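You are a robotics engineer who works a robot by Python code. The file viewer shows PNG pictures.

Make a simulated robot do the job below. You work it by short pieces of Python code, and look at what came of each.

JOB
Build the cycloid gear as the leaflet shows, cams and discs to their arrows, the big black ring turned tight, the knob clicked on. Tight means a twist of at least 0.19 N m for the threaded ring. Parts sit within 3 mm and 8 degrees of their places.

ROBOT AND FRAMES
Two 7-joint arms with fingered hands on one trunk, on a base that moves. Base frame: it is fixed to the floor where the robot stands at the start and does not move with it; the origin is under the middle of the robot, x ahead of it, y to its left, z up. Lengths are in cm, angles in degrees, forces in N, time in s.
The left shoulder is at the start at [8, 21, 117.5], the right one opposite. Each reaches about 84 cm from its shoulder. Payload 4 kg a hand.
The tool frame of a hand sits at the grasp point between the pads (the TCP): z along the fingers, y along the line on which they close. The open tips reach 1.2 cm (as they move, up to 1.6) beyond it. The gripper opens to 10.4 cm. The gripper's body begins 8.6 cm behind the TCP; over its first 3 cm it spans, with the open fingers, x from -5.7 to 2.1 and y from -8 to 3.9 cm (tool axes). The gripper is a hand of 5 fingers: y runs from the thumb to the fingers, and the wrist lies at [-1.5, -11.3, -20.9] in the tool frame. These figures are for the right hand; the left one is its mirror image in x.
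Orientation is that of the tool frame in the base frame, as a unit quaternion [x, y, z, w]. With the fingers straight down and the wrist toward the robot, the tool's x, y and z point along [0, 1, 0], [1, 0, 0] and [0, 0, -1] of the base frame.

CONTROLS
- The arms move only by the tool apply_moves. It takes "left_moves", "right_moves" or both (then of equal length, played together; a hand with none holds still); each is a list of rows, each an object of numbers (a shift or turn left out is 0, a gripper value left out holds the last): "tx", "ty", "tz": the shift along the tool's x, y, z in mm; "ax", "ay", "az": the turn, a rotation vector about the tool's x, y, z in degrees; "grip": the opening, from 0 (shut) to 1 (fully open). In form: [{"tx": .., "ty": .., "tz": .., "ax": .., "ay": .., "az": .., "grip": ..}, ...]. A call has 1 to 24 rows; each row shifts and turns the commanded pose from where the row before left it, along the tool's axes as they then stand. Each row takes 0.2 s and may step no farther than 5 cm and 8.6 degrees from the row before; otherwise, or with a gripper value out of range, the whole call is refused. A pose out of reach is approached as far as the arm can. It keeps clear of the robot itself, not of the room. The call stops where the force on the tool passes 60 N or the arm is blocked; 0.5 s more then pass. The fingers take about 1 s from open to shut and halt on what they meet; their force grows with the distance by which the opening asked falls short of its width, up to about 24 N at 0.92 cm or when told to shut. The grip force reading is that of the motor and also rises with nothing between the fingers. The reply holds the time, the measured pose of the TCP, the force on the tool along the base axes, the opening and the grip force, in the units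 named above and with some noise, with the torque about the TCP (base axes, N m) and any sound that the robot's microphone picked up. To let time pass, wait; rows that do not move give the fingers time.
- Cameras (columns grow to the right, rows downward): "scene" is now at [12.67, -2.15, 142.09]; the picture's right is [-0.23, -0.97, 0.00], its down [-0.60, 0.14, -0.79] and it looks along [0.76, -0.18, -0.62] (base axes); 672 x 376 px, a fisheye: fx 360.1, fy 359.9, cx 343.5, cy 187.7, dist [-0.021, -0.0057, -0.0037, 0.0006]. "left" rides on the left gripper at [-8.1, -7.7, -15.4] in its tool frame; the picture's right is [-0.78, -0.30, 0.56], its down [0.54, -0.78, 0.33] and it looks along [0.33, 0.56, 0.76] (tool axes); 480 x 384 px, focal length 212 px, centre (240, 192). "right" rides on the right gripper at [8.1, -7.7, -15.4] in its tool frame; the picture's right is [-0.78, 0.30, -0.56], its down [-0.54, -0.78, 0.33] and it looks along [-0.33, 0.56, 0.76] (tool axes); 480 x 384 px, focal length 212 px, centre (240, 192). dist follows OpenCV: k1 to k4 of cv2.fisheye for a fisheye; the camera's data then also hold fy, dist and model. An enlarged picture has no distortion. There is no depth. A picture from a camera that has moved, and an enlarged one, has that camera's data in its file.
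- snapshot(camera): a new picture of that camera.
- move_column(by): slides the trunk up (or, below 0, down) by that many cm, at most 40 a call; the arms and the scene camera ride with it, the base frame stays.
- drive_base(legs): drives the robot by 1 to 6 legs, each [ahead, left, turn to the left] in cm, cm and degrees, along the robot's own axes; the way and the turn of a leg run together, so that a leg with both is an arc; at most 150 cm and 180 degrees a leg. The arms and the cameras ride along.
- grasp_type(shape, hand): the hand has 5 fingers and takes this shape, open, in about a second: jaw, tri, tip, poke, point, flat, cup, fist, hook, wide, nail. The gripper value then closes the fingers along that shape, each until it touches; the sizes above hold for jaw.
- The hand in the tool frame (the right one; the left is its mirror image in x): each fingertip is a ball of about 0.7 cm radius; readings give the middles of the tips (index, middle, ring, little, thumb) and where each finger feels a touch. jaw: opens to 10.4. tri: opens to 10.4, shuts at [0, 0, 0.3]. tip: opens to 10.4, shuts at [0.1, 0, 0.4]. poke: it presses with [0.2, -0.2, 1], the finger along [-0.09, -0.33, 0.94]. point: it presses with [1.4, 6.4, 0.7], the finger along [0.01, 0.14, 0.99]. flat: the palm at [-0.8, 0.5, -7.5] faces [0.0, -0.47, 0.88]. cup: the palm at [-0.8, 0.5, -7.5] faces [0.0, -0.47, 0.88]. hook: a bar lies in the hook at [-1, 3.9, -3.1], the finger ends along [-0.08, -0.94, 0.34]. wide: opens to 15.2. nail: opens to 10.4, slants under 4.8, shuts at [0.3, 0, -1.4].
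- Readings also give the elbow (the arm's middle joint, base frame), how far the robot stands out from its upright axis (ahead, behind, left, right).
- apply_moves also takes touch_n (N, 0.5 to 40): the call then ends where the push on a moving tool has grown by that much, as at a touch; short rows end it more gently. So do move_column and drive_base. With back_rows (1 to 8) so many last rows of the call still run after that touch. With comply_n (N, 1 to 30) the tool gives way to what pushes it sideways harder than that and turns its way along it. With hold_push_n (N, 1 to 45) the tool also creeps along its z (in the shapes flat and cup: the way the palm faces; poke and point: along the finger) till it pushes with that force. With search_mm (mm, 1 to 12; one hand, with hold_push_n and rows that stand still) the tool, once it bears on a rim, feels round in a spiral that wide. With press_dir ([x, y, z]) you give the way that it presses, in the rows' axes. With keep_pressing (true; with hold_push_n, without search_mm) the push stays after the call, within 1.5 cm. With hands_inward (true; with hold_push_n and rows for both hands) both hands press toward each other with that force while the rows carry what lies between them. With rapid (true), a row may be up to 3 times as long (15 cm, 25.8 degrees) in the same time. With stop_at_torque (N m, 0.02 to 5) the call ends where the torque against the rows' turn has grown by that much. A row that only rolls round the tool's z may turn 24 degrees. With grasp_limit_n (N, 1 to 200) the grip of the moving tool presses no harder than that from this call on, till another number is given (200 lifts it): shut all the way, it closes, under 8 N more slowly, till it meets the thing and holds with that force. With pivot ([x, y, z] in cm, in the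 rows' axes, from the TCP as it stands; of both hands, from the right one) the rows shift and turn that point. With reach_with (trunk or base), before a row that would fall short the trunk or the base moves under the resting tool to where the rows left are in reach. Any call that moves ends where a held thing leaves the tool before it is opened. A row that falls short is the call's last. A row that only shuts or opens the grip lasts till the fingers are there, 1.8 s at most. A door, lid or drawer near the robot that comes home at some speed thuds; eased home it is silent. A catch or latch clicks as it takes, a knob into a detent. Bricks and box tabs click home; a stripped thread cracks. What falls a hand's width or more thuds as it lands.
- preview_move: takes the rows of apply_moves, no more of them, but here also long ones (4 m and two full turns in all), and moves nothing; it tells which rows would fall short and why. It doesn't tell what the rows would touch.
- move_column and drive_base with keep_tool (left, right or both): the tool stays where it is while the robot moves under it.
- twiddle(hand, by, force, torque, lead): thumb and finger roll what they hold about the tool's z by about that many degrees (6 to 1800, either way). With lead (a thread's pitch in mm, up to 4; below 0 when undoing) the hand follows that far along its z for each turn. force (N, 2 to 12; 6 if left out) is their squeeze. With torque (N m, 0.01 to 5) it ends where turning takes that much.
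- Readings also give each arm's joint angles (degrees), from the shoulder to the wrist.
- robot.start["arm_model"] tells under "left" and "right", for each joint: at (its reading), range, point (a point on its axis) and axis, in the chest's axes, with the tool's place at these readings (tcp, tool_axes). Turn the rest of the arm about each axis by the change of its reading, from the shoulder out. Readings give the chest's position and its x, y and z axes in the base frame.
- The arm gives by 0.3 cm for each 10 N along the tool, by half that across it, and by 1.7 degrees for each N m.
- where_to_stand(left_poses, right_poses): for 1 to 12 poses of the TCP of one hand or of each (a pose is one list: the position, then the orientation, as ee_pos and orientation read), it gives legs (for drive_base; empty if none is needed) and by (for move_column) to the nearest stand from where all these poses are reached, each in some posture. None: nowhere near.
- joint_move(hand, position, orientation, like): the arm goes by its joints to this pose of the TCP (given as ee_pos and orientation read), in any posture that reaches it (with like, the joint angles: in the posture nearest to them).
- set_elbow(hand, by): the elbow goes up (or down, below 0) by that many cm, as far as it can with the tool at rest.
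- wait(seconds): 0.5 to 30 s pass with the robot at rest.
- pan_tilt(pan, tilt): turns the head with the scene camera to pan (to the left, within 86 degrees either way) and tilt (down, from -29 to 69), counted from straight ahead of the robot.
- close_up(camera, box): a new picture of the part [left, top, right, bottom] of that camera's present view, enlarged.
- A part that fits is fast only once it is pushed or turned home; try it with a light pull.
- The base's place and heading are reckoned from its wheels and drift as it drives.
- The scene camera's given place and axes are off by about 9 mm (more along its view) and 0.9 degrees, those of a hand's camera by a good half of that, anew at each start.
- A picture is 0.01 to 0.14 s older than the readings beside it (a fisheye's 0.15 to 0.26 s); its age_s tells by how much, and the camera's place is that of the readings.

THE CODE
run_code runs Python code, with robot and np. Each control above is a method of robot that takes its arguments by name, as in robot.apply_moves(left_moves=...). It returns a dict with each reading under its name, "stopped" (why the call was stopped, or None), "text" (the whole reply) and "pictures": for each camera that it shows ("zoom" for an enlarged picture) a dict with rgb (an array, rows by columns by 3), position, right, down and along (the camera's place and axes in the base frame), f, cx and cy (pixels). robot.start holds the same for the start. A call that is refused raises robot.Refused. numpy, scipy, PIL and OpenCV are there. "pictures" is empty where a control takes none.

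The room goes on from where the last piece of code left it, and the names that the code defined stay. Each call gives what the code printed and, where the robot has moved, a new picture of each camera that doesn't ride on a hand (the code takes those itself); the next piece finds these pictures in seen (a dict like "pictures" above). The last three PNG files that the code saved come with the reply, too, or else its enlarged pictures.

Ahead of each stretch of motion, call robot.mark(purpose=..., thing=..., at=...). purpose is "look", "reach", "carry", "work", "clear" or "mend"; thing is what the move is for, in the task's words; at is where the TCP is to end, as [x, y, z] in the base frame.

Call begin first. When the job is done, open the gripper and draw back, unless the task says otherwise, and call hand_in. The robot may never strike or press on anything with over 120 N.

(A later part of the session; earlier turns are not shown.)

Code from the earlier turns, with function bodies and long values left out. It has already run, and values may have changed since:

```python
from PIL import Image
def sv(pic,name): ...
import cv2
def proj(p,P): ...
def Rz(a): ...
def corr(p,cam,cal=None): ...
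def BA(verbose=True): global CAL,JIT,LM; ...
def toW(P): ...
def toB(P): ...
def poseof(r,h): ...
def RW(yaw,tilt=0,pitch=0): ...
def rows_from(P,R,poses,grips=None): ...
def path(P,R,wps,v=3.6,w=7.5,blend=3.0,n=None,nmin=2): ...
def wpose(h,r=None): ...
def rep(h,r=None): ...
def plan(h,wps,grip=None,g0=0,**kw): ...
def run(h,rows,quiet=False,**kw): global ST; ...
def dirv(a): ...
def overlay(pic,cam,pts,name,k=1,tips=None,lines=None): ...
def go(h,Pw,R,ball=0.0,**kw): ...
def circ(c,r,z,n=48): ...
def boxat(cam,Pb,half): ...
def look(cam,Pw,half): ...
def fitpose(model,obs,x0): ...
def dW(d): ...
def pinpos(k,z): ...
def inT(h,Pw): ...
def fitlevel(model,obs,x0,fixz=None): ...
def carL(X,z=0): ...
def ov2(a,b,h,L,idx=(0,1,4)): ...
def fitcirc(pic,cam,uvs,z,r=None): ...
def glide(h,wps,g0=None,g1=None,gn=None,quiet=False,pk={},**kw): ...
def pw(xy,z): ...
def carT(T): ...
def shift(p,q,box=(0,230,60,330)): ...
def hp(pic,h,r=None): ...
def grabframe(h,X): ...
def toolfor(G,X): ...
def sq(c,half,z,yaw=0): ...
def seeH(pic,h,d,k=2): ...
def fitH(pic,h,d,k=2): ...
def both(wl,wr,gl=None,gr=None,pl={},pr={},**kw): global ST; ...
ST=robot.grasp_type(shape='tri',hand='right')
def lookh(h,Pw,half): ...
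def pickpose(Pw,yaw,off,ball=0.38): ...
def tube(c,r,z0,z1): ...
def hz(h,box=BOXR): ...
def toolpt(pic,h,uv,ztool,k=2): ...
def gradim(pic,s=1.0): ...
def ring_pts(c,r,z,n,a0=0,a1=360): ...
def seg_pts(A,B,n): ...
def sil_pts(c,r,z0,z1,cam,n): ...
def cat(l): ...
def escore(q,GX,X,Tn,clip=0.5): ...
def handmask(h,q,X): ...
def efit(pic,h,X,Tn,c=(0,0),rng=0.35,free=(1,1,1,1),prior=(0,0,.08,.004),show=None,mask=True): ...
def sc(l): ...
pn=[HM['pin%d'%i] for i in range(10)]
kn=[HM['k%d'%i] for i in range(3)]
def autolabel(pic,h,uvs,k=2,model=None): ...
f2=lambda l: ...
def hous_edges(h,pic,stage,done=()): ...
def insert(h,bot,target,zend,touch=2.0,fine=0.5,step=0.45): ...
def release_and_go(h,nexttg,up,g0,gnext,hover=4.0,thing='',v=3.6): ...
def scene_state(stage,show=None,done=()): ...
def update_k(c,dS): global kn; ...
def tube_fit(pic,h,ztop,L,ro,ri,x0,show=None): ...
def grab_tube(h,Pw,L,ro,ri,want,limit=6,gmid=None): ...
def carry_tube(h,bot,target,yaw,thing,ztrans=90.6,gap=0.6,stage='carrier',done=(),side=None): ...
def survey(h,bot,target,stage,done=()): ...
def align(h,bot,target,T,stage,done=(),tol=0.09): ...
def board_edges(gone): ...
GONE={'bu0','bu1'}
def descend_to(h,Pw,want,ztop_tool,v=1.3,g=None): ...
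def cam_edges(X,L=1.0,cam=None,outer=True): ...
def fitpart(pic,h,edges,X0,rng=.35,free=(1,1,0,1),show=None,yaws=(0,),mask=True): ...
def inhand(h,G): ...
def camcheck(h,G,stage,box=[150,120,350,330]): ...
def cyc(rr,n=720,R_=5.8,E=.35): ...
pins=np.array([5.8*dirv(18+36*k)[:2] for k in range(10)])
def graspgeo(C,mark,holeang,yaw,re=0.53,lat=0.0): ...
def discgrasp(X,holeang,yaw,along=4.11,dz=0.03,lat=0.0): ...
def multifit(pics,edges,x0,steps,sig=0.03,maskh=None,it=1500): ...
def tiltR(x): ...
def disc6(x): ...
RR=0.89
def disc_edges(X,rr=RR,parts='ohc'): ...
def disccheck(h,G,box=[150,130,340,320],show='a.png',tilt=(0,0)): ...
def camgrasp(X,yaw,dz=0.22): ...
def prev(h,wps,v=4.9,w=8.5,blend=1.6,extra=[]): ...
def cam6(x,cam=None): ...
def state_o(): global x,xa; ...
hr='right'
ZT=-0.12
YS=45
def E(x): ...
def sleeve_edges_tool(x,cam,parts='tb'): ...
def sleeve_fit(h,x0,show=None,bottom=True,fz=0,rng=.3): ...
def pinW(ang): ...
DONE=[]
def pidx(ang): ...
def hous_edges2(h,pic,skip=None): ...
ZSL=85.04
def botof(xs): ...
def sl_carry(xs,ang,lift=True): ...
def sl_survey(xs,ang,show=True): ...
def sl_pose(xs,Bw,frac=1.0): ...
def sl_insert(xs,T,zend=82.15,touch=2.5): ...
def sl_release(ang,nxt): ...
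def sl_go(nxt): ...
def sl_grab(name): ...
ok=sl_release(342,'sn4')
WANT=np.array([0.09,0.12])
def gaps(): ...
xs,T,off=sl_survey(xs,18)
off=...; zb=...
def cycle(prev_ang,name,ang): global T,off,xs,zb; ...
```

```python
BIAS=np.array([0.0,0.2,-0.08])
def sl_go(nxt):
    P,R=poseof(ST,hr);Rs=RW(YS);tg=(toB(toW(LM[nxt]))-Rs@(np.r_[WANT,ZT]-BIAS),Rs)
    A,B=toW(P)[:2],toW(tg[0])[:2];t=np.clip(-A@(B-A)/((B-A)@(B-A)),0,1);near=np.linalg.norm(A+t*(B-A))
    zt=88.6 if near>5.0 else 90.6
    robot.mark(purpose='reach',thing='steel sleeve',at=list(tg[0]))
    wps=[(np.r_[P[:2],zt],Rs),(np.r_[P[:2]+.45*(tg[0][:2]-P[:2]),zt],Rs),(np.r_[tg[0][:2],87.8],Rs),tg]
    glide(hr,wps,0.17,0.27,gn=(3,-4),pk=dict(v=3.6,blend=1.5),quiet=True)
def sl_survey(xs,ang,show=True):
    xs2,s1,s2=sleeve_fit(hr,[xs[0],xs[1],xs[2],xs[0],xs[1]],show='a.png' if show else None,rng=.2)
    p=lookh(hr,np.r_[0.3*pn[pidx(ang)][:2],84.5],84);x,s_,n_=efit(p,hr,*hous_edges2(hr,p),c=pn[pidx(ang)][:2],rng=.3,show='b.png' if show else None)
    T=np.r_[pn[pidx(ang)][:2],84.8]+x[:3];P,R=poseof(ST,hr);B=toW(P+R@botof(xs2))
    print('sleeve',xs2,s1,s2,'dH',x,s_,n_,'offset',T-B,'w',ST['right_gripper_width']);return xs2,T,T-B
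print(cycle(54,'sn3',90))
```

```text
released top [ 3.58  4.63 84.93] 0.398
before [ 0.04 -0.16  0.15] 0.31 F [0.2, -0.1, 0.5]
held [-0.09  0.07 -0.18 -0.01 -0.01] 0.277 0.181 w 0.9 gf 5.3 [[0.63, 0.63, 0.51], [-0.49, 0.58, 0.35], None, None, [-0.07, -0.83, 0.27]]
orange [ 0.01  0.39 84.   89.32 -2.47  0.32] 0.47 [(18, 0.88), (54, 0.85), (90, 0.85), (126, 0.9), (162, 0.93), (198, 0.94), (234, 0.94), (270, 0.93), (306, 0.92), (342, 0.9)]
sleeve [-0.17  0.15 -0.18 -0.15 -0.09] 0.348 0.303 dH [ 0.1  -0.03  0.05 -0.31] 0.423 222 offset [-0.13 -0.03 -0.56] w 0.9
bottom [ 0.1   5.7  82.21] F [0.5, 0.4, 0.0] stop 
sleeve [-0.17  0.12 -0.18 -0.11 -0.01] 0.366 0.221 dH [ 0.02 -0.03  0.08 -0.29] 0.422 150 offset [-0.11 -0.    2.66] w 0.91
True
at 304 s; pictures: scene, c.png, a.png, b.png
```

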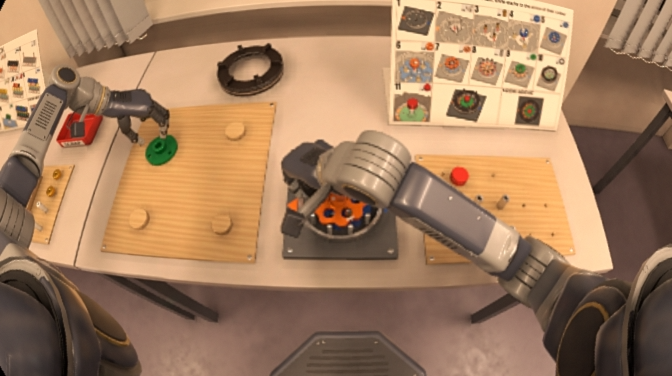

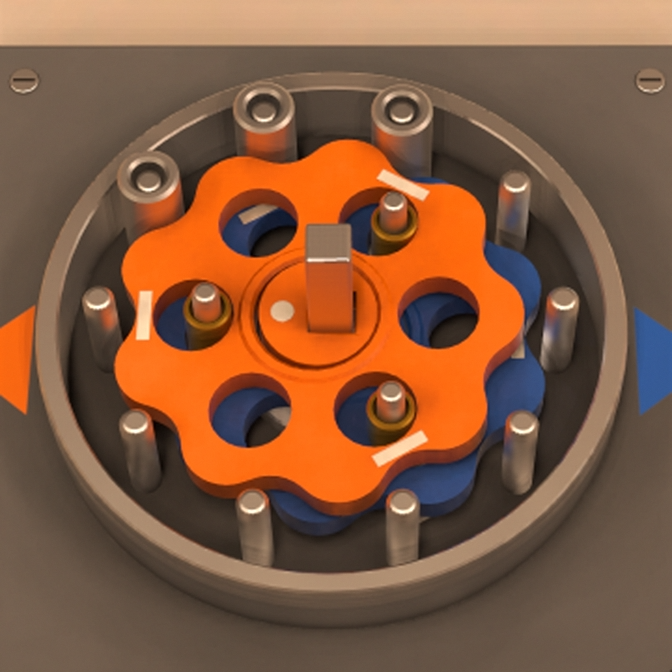

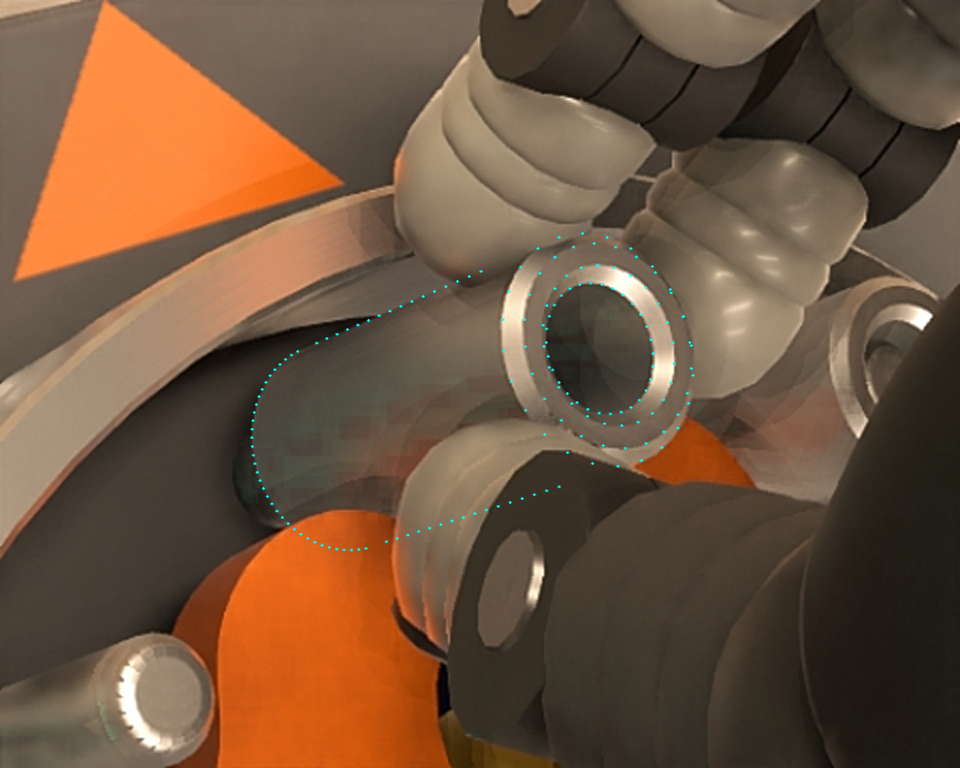

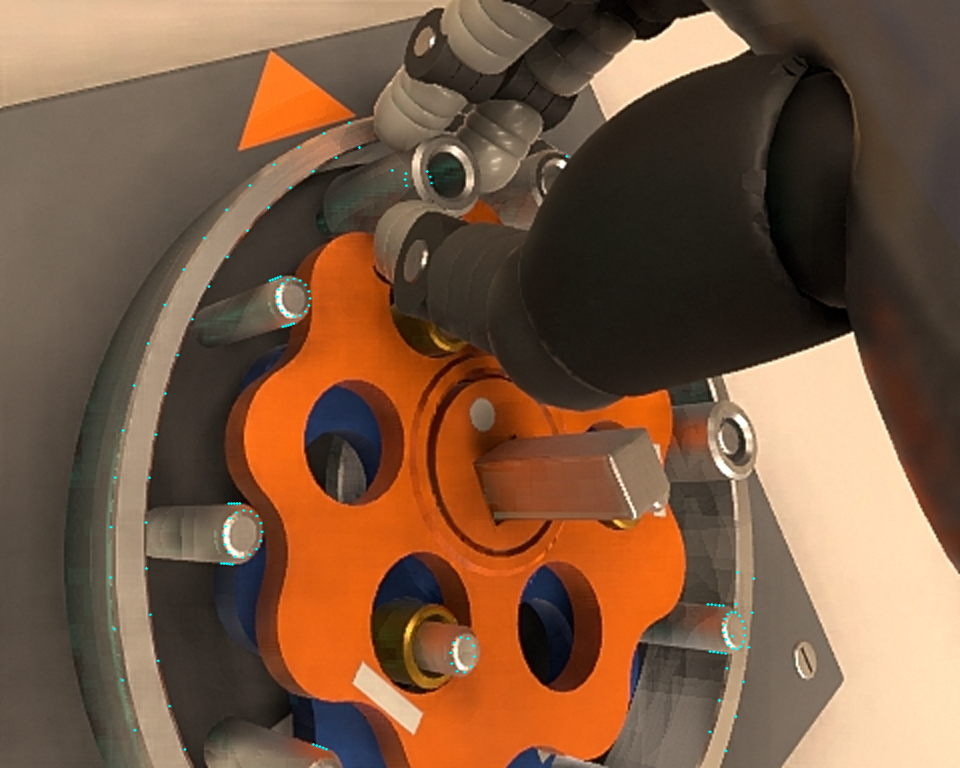

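```python
BIAS=np.array([0.0,0.08,0.0]);WANT=np.array([0.03,0.11])
print(cycle(90,'sf2',126))
```

```text
released top [ 0.26  5.83 84.76] 0.359
before [-0.09  0.04 -0.16] 0.341 F [-0.2, -1.3, 0.3]
held [ 0.05 -0.11 -0.12 -0.03  0.02] 0.303 0.165 w 0.81 gf 4.6 [[0.63, 0.52, 0.39], [-0.36, 0.49, 0.36], None, None, [0.12, -0.91, 0.26]]
orange [ 0.01  0.36 84.   89.44 -2.49  0.31] 0.47 [(18, 0.88), (54, 0.86), (90, 0.86), (126, 0.9), (162, 0.92), (198, 0.92), (234, 0.92), (270, 0.92), (306, 0.91), (342, 0.9)]
sleeve [ 0.02 -0.02 -0.12 -0.08 -0.16] 0.332 0.354 dH [ 0.04  0.05  0.2  -0.12] 0.403 201 offset [ 0.24  0.08 -0.28] w 0.69
bottom [-3.31  4.68 82.24] F [0.8, 1.8, 0.3] stop 
sleeve [ 0.03 -0.03 -0.12 -0.02 -0.01] 0.313 0.262 dH [ 0.13  0.08  0.06 -0.19] 0.432 145 offset [-0.03 -0.04  2.61] w 0.61
True
at 316 s; pictures: scene, c.png, a.png, b.png
```

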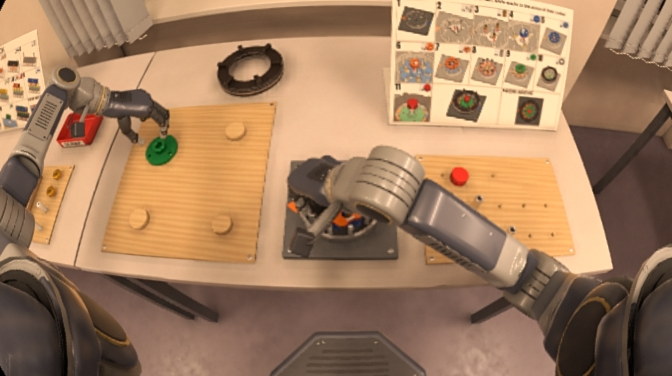

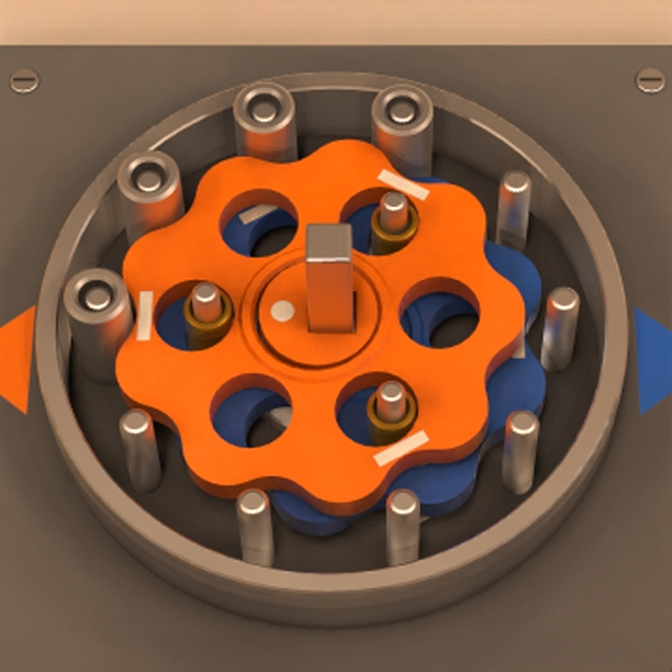

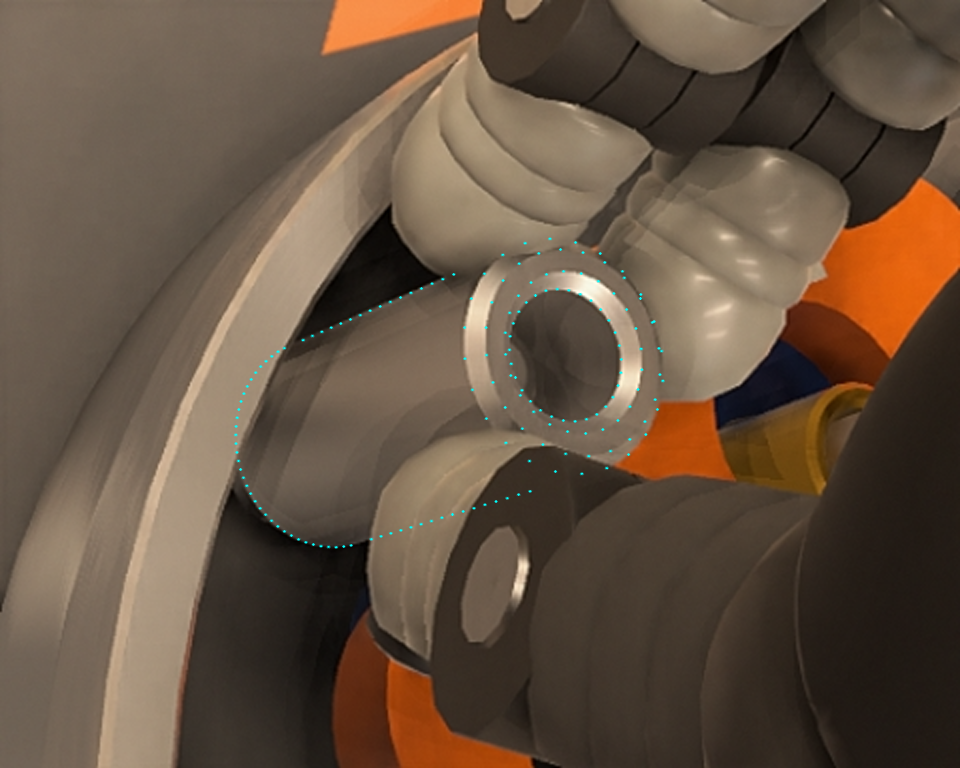

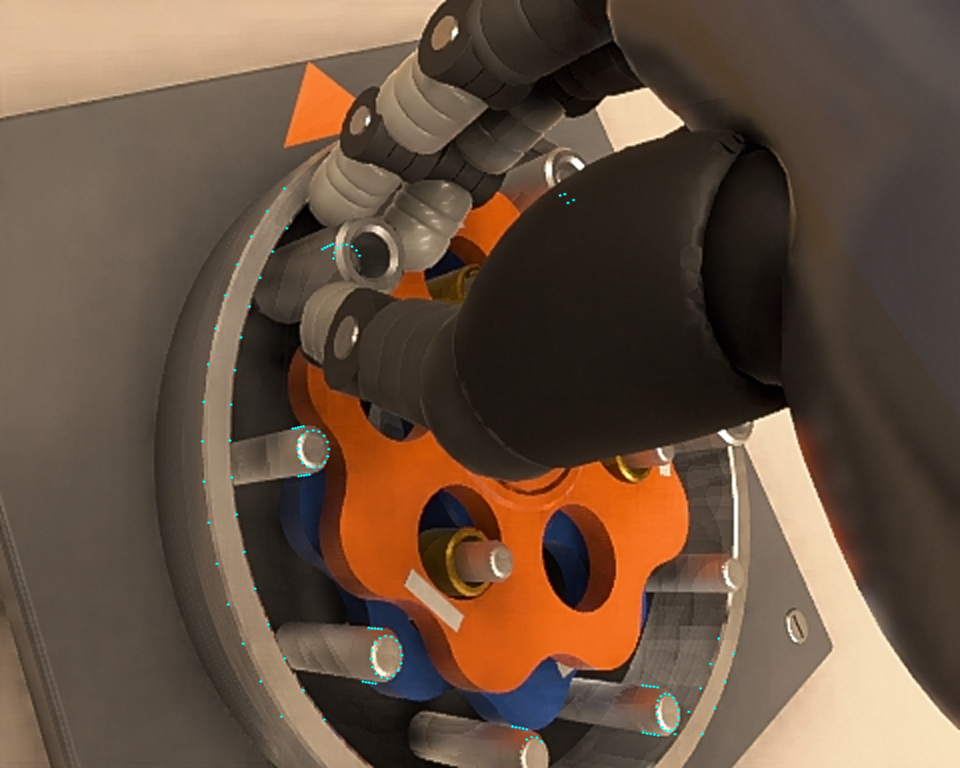

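```python
print(cycle(126,'sn2',162))
```

```text
released top [-3.23  4.74 85.  ] 0.392
before [-0.09  0.26 -0.17] 0.343 F [0.3, 1.4, 0.2]
held [ 0.07  0.08 -0.07  0.13 -0.04] 0.297 0.195 w 0.89 gf 5.0 [[0.62, 0.66, 0.42], [-0.47, 0.63, 0.37], None, None, [0.08, -0.73, 0.32]]
orange [ 0.    0.37 84.   89.42 -2.56  0.34] 0.464 [(18, 0.88), (54, 0.86), (90, 0.86), (126, 0.9), (162, 0.92), (198, 0.93), (234, 0.93), (270, 0.92), (306, 0.91), (342, 0.9)]
sleeve [ 0.08  0.16 -0.07  0.09 -0.04] 0.327 0.369 dH [-0.04 -0.05  0.01 -0.01] 0.372 144 offset [ 0.09  0.16 -0.56] w 0.89
bottom [-5.31  1.84 82.23] F [-1.8, -1.1, 0.0] stop 
sleeve [ 0.08  0.13 -0.07  0.2  -0.18] 0.293 0.245 dH [ 0.06  0.06  0.13 -0.52] 0.41 86 offset [0.03 0.03 2.71] w 0.9
True
at 330 s; pictures: scene, c.png, a.png, b.png
```

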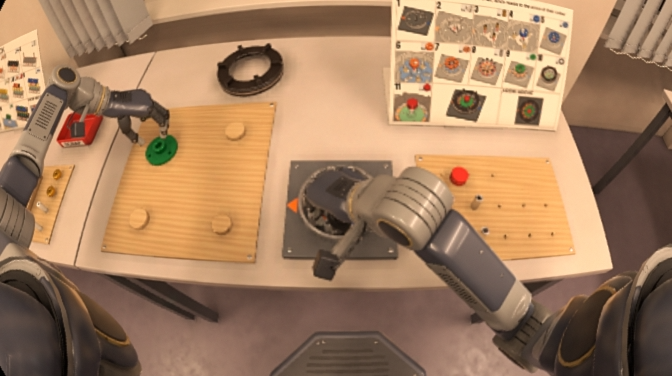

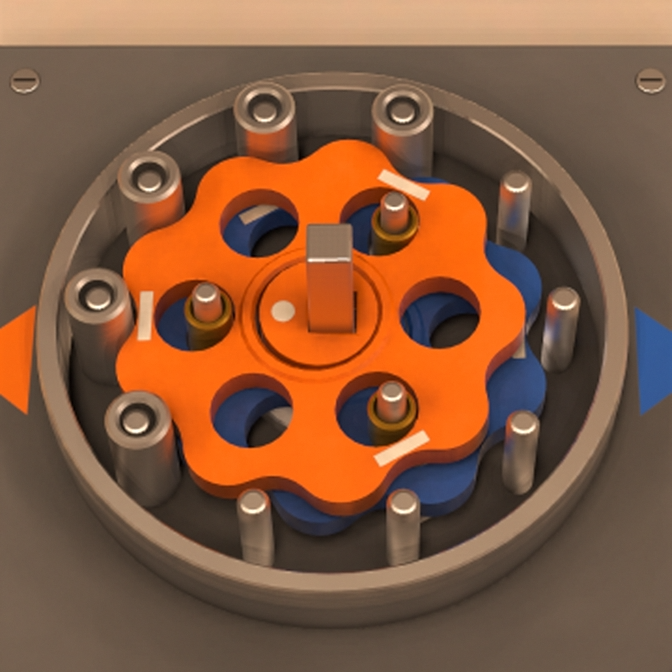

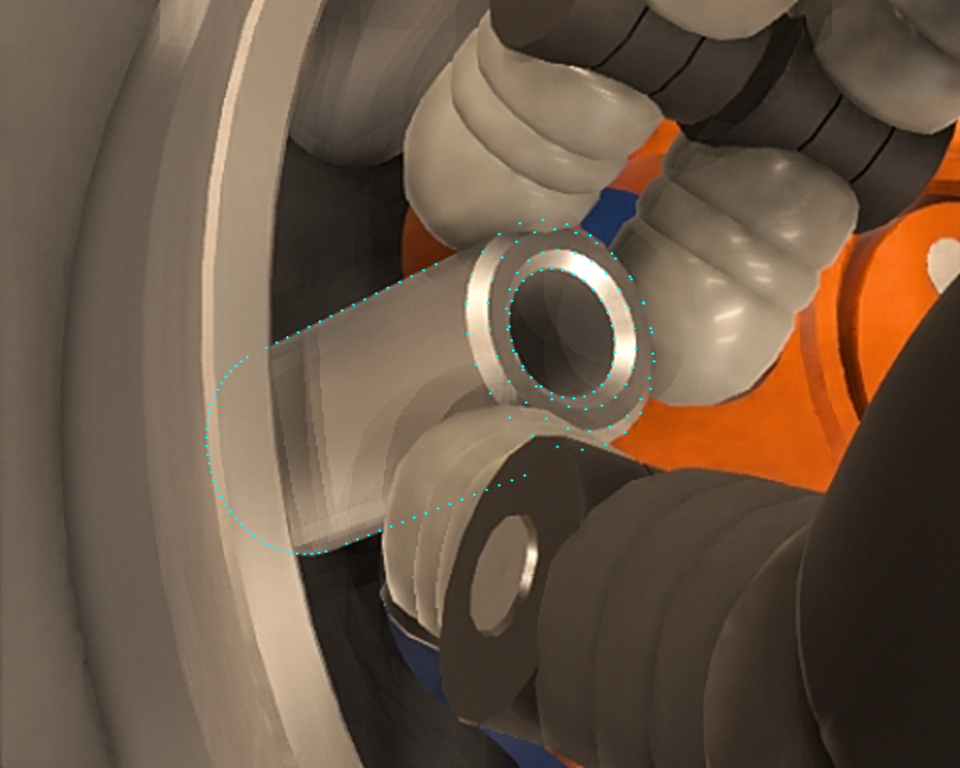

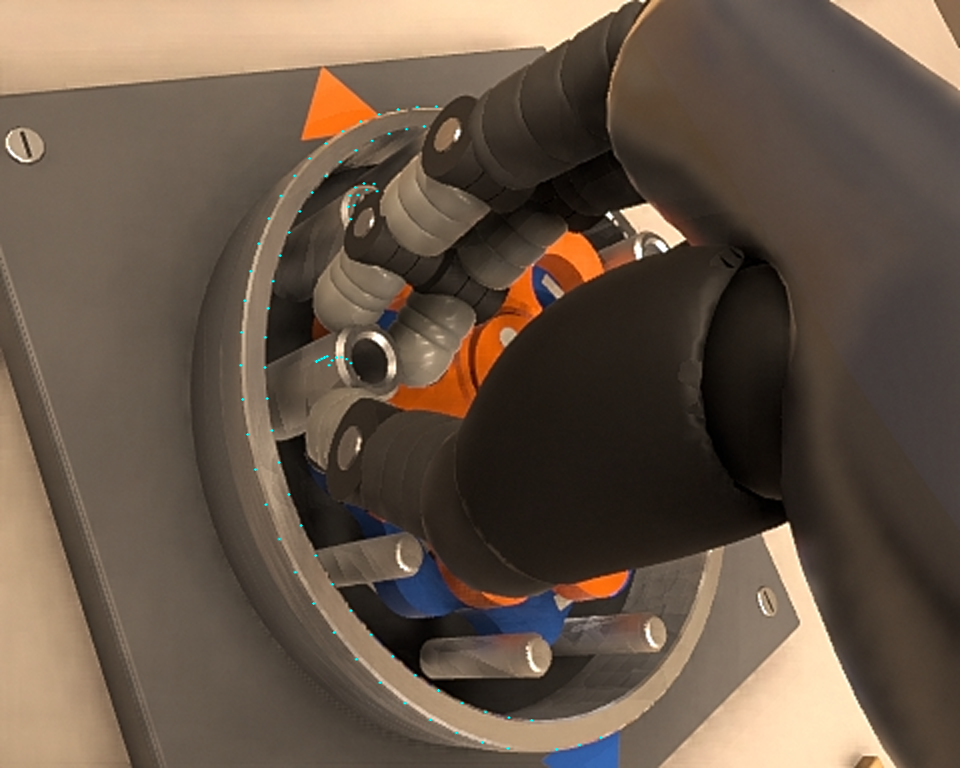

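```python
p=lookh(hr,np.r_[0.3*pn[pidx(162)][:2],84.5],84)
poly=np.array([(305,300),(318,250),(340,218),(378,188),(412,145),(440,92),(478,76),(640,-10),(900,-400),(2000,-400),(2000,1200),(1100,1200),(890,750),(822,645),(783,540),(620,585),(520,610),(445,578),(412,543),(333,508),(296,455),(290,445),(235,440),(215,400),(235,360),(320,325)])/2
HPOLY=((poly-[p['cx'],p['cy']])/p['f']).astype(np.float32)
handmask0=globals().get('handmask0',handmask)
def handmask(h,q,X):
    if h=='right' and USEPOLY:
        uv=(proj(q,toB(X))-[q['cx'],q['cy']])/q['f'];return np.array([cv2.pointPolygonTest(HPOLY,(float(u),float(v)),False)<0 for u,v in uv])
    return handmask0(h,q,X)
USEPOLY=True;ZSL=85.0
sl_survey(xs,162);Image.open('b.png').save('d.png')
print(cycle(162,'sf1',198))
```

```text
sleeve [ 0.08  0.13 -0.07  0.2  -0.19] 0.292 0.245 dH [ 0.04  0.03  0.16 -0.32] 0.45 166 offset [0.02 0.   2.74] w 0.9
released top [-5.31  1.8  84.91] 0.369
before [-0.12  0.11 -0.04] 0.356 F [0.7, 0.4, 0.4]
held [-0.01 -0.04 -0.15  0.02 -0.03] 0.331 0.191 w 0.9 gf 4.8 [[0.41, 0.57, 0.37], [-0.39, 0.56, 0.38], None, None, [0.0, -0.76, 0.22]]
orange [ 0.01  0.37 84.   89.42 -2.48  0.44] 0.46 [(18, 0.88), (54, 0.86), (90, 0.86), (126, 0.9), (162, 0.92), (198, 0.93), (234, 0.93), (270, 0.92), (306, 0.91), (342, 0.89)]
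sleeve [-0.03  0.05 -0.15 -0.14 -0.11] 0.326 0.334 dH [ 0.03 -0.04  0.05 -0.48] 0.394 186 offset [-0.21 -0.02 -0.43] w 0.66
bottom [-5.36 -1.97 82.34] F [-0.2, 1.6, 1.3] stop 
sleeve [-0.02  0.11 -0.15 -0.31  0.4 ] 0.357 0.226 dH [ 0.28  0.22 -0.18 -0.93] 0.383 165 offset [-0.36  0.13  2.26] w 0.8
True
at 341 s; pictures: scene, c.png, a.png, b.png
```

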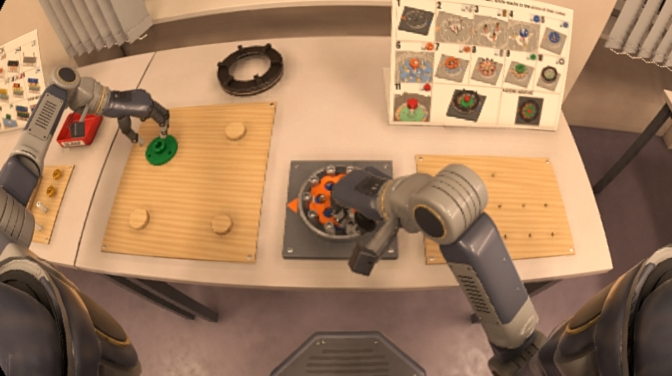

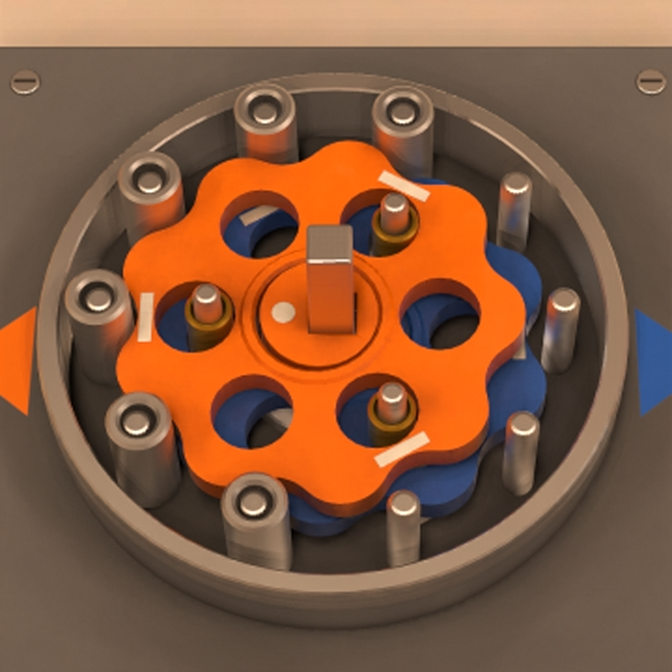

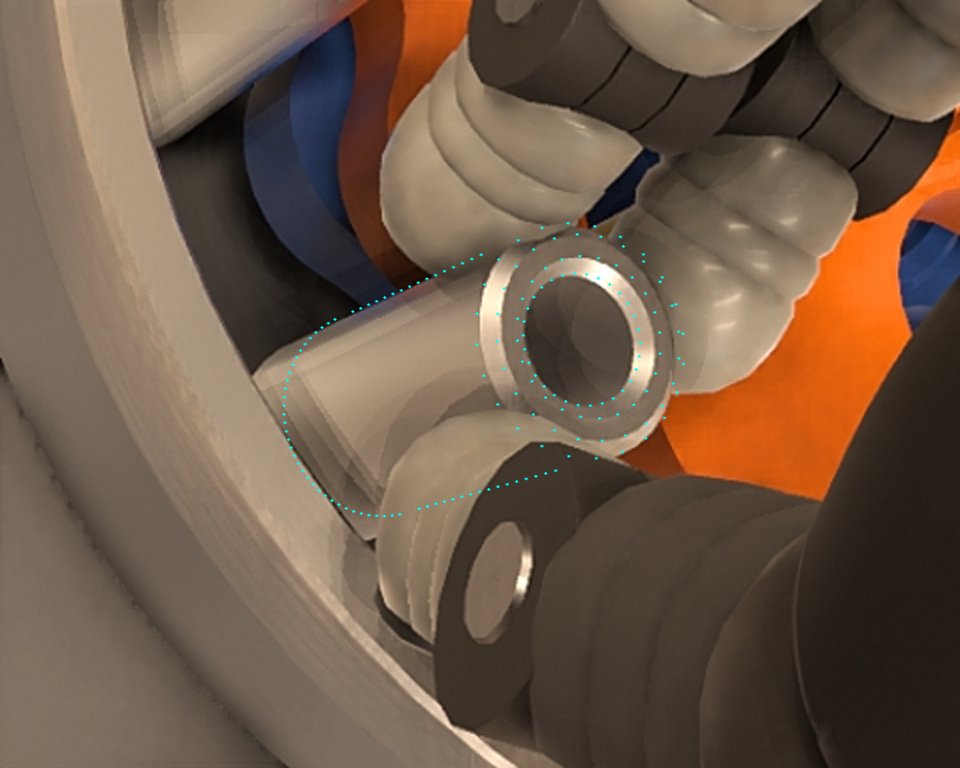

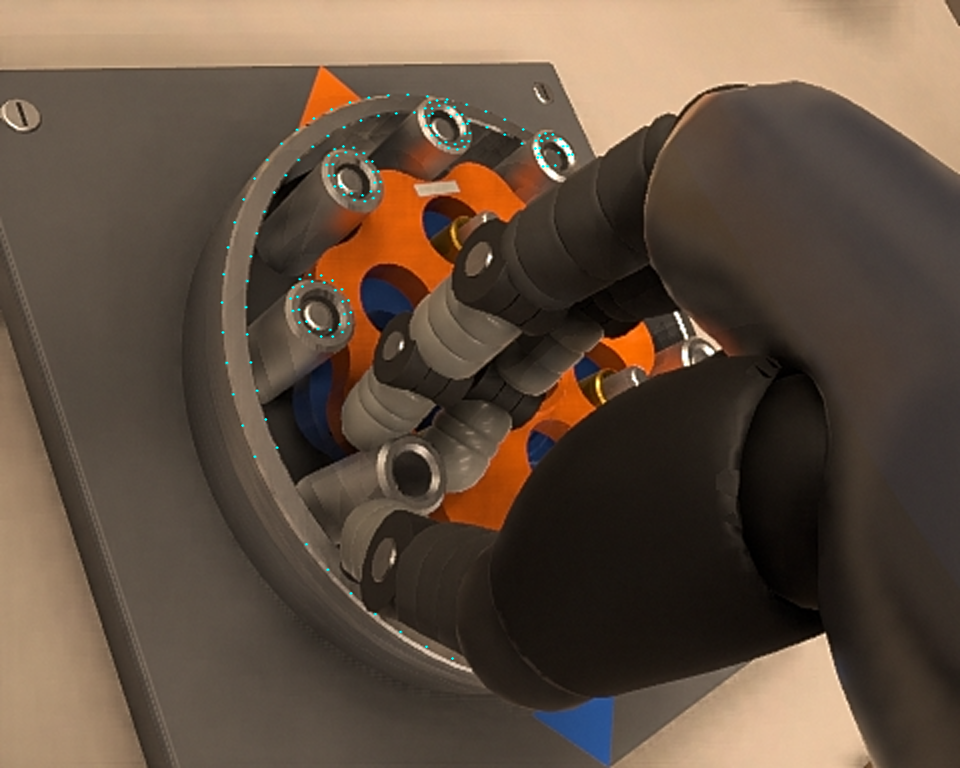

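```python
def hous_edges2(h,pic,skip=None):
    cam=toW(corr(pic,h)['position']);l=[]
    for ang in range(18,360,36):
        p_=pn[pidx(ang)]
        if ang in DONE: l+=[ring_pts(p_,.7,ZSL,10),ring_pts(p_,.55,ZSL,10),ring_pts(p_,.315,84.8,12)]
        elif ang!=skip: l+=[ring_pts(p_,.315,p_[2],16),sil_pts(p_,.41,84.1,84.6,cam,5)]
    for p_ in kn: l+=[ring_pts(p_,.24,p_[2],10)]
    l+=[ring_pts((0,0),6.92,83.77,90),ring_pts((0,0),7.46,83.77,90)]
    return cat(l)
def sl_survey(xs,ang,show=True):
    xs2,s1,s2=sleeve_fit(hr,[xs[0],xs[1],xs[2],xs[0],xs[1]],show='a.png' if show else None,rng=.2)
    p=lookh(hr,np.r_[0.3*pn[pidx(ang)][:2],84.5],78);x,s_,n_=efit(p,hr,*hous_edges2(hr,p),c=pn[pidx(ang)][:2],rng=.3,prior=(0,0,.4,.012),show='b.png' if show else None)
    T=np.r_[pn[pidx(ang)][:2],84.8]+x[:3];P,R=poseof(ST,hr);B=toW(P+R@botof(xs2))
    print('sleeve',xs2,s1,s2,'dH',x,s_,n_,'offset',T-B,'w',ST['right_gripper_width']);return xs2,T,T-B
sl_survey(xs,198)
print(cycle(198,'sn1',234))
```

```text
sleeve [-0.02  0.11 -0.15 -0.31  0.4 ] 0.353 0.223 dH [ 0.14 -0.01  0.07 -0.11] 0.405 198 offset [-0.5  -0.09  2.52] w 0.8
released top [-5.38 -1.61 85.2 ] 0.389
before [ 0.03  0.13 -0.1 ] 0.32 F [1.1, -0.9, -0.2]
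held [ 0.03  0.32 -0.13  0.06  0.06] 0.292 0.191 w 0.81 gf 6.5 [[0.7, 0.84, 0.43], [-0.55, 0.71, 0.28], None, None, [0.12, -0.65, 0.34]]
orange [ 0.    0.37 84.   89.28 -2.64  0.5 ] 0.456 [(18, 0.87), (54, 0.85), (90, 0.85), (126, 0.9), (162, 0.93), (198, 0.93), (234, 0.93), (270, 0.92), (306, 0.91), (342, 0.89)]
sleeve [-0.01  0.25 -0.13 -0.04  0.07] 0.337 0.324 dH [ 0.07 -0.   -0.03  0.22] 0.395 307 offset [-0.03 -0.05 -0.42] w 0.76
bottom [-3.31 -4.83 82.25] F [0.9, 1.5, 0.5] stop 
sleeve [ 0.02  0.25 -0.13  0.07  0.18] 0.355 0.248 dH [ 0.1   0.07 -0.03 -0.06] 0.396 307 offset [0.   0.06 2.51] w 0.63
True
at 354 s; pictures: scene, c.png, a.png, b.png
```

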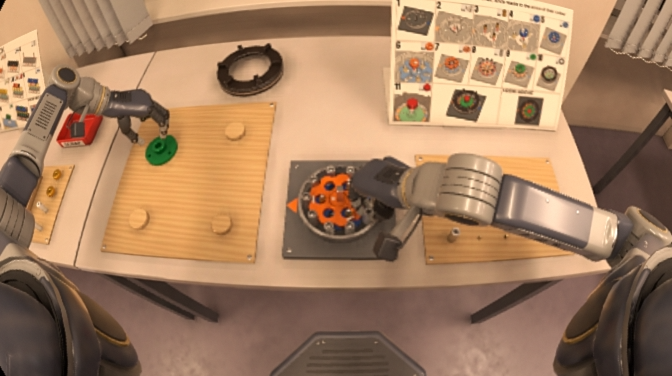

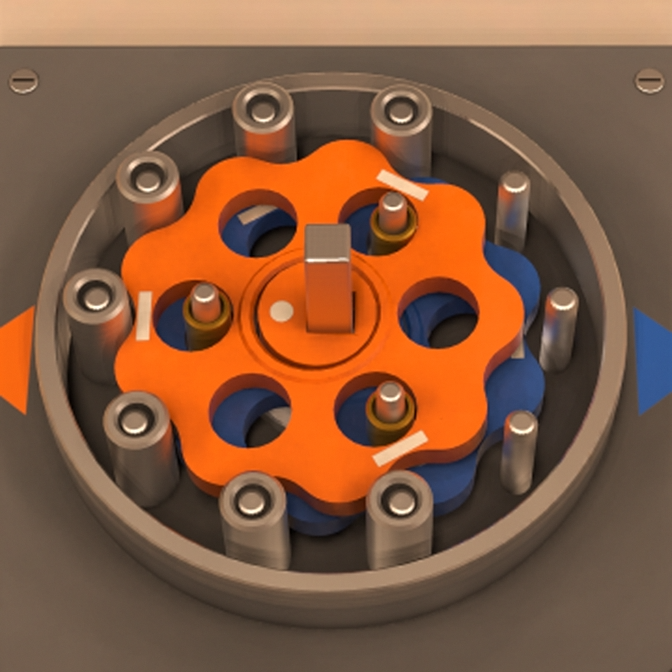

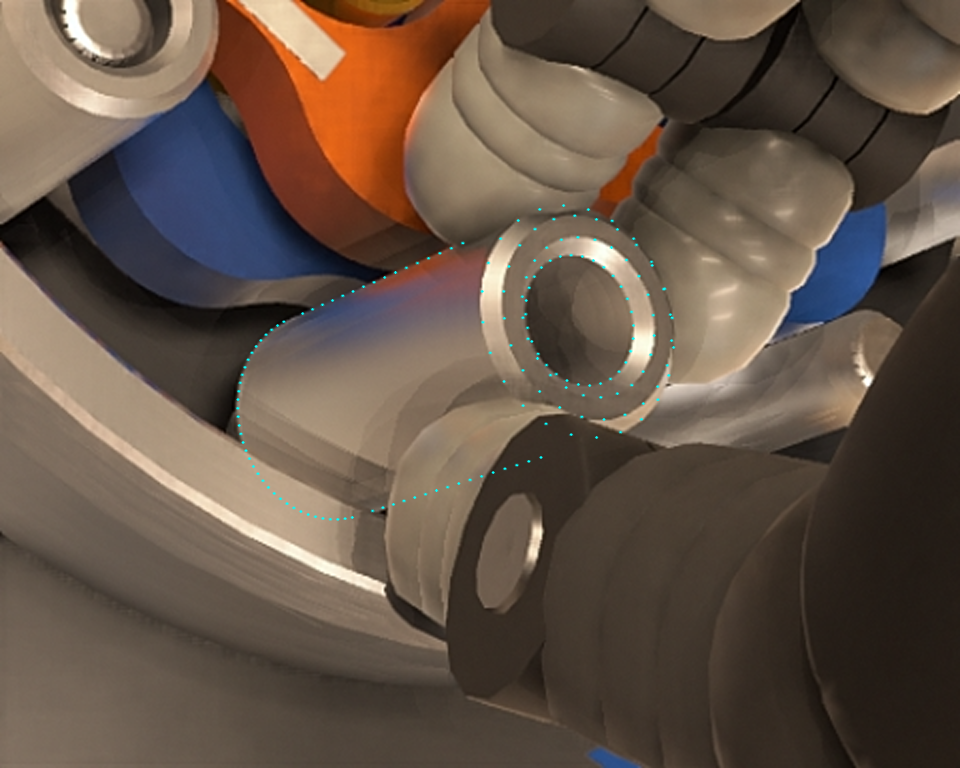

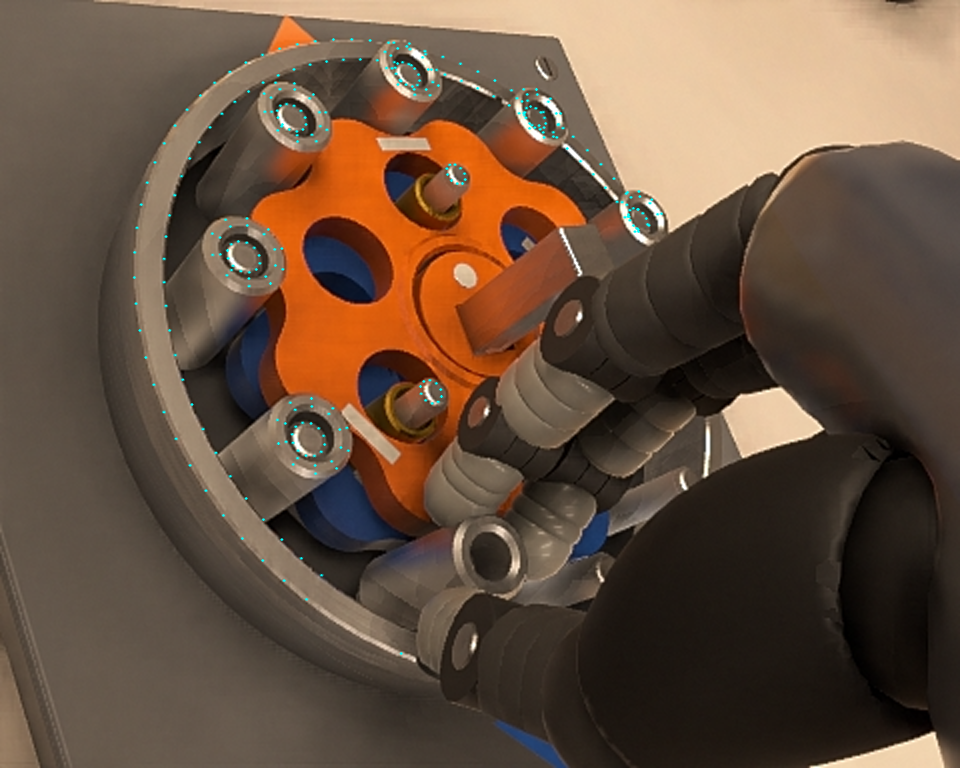

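```python
print(cycle(234,'sf0',306))
```

```text
released top [-3.26 -4.66 84.98] 0.39
before [-0.08  0.   -0.19] 0.346 F [0.1, 0.0, 0.0]
held [ 0.05  0.11 -0.12  0.06  0.02] 0.312 0.187 w 0.99 gf 4.8 [[0.58, 0.72, 0.4], [-0.52, 0.67, 0.28], None, None, [0.13, -0.7, 0.26]]
orange [ 0.01  0.37 84.   89.29 -2.71  0.51] 0.457 [(18, 0.87), (54, 0.86), (90, 0.86), (126, 0.9), (162, 0.92), (198, 0.93), (234, 0.93), (270, 0.92), (306, 0.91), (342, 0.89)]
sleeve [ 0.05  0.14 -0.12 -0.04  0.06] 0.328 0.309 dH [ 0.13  0.02  0.04 -0.02] 0.416 419 offset [-0.17  0.03 -0.41] w 0.91
bottom [ 3.47 -4.6  82.36] F [0.6, -1.5, 0.5] stop 
sleeve [ 0.02  0.15 -0.12 -0.22  0.05] 0.329 0.292 dH [ 0.1   0.03  0.07 -0.03] 0.387 327 offset [-0.08  0.08  2.51] w 1.0
True
at 364 s; pictures: scene, c.png, a.png, b.png
```

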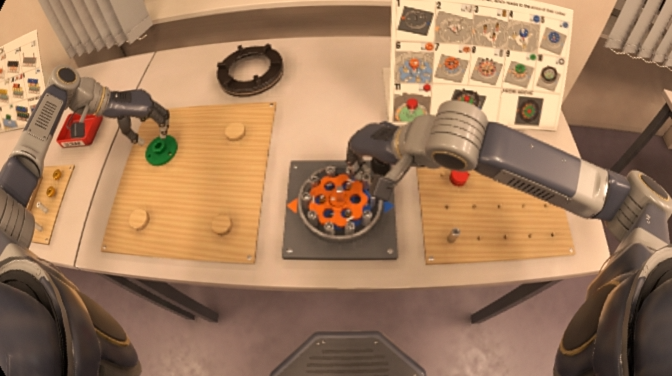

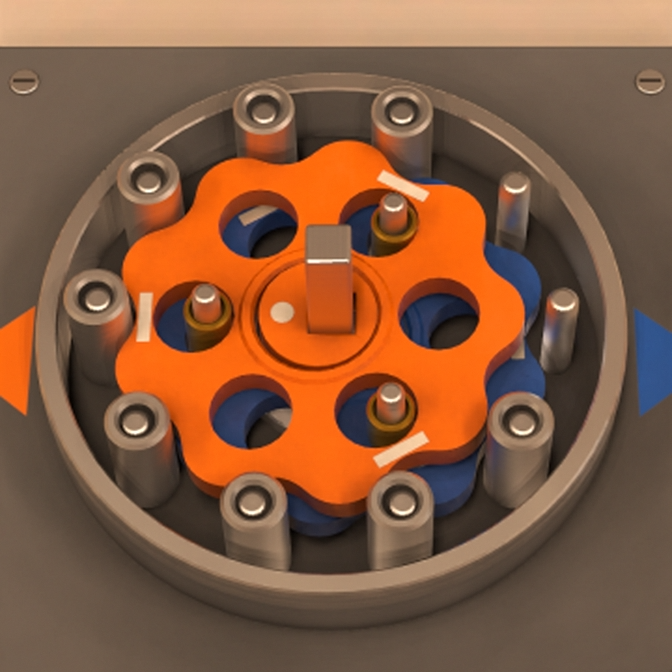

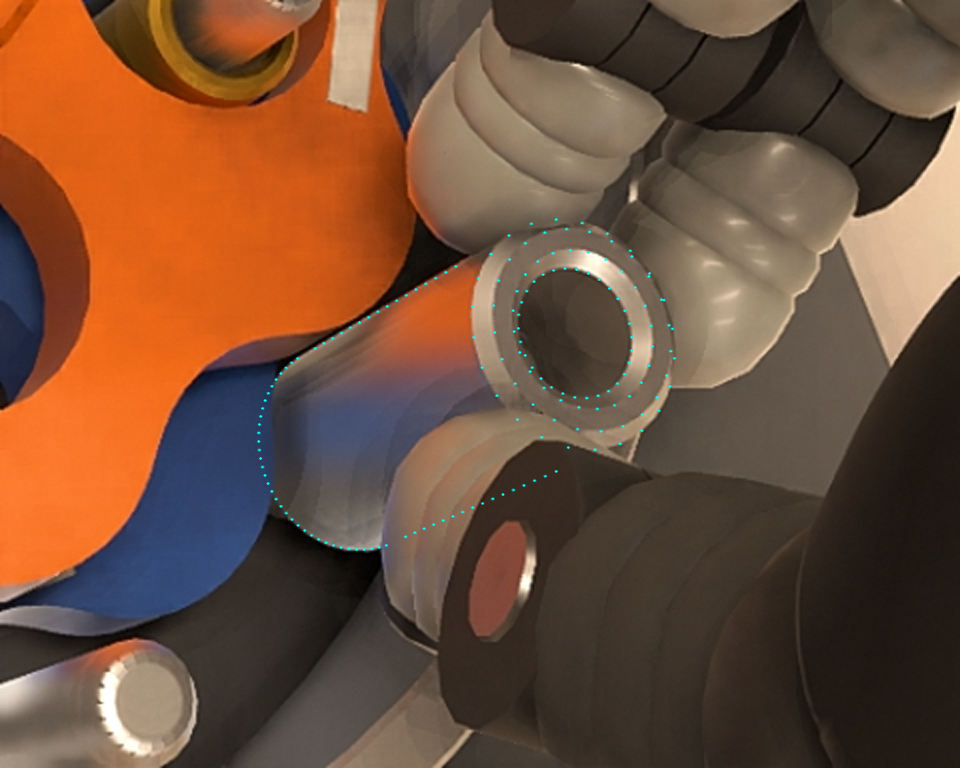

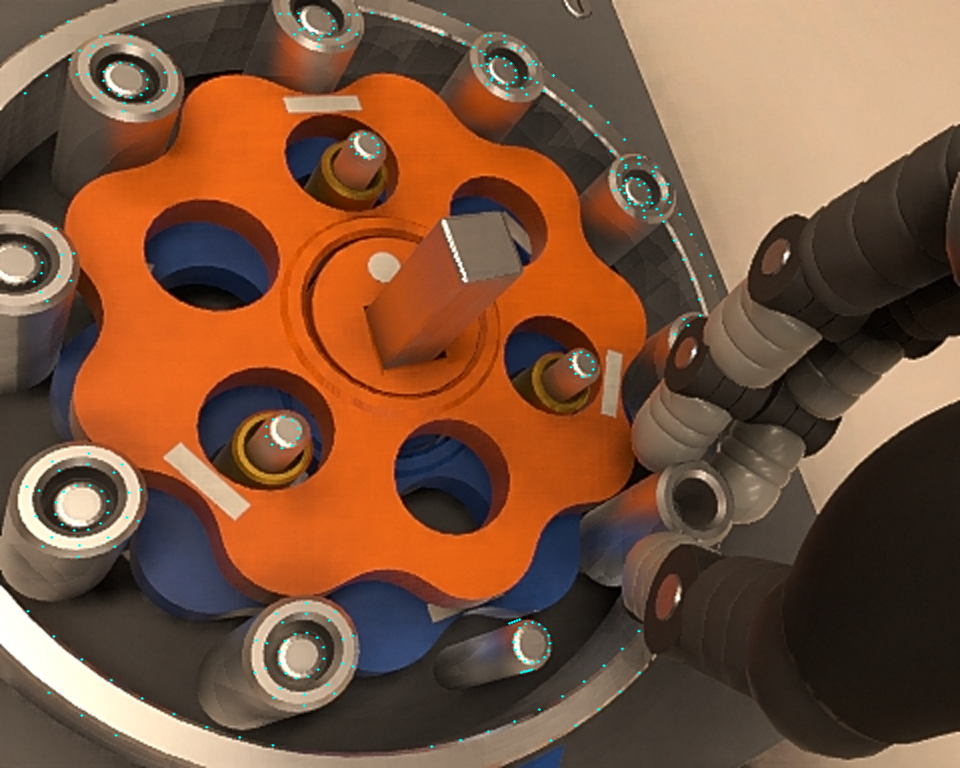

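```python
print(cycle(306,'sn0',270))
```

```text
released top [ 3.57 -4.64 85.08] 0.396
before [-0.15  0.12  0.02] 0.304 F [0.2, 0.2, -0.3]
held [ 0.17  0.23 -0.21  0.14 -0.02] 0.258 0.195 w 0.81 gf 4.6 [[0.62, 0.9, 0.31], [-0.36, 0.75, 0.39], None, None, [0.09, -0.61, 0.29]]
orange [ 0.    0.37 84.   89.3  -2.67  0.49] 0.454 [(18, 0.88), (54, 0.86), (90, 0.85), (126, 0.89), (162, 0.92), (198, 0.93), (234, 0.93), (270, 0.92), (306, 0.91), (342, 0.9)]
sleeve [ 0.18  0.26 -0.21  0.11  0.09] 0.338 0.333 dH [-0.07 -0.02 -0.03 -0.13] 0.397 406 offset [-0.22  0.05 -0.47] w 0.74
bottom [-0.   -5.75 82.25] F [0.9, -0.5, -0.3] stop 
sleeve [ 0.15  0.24 -0.21 -0.03  0.12] 0.3 0.374 dH [0.03 0.03 0.05 0.06] 0.383 372 offset [-0.07  0.06  2.6 ] w 0.76
True
at 374 s; pictures: scene, c.png, a.png, b.png
```

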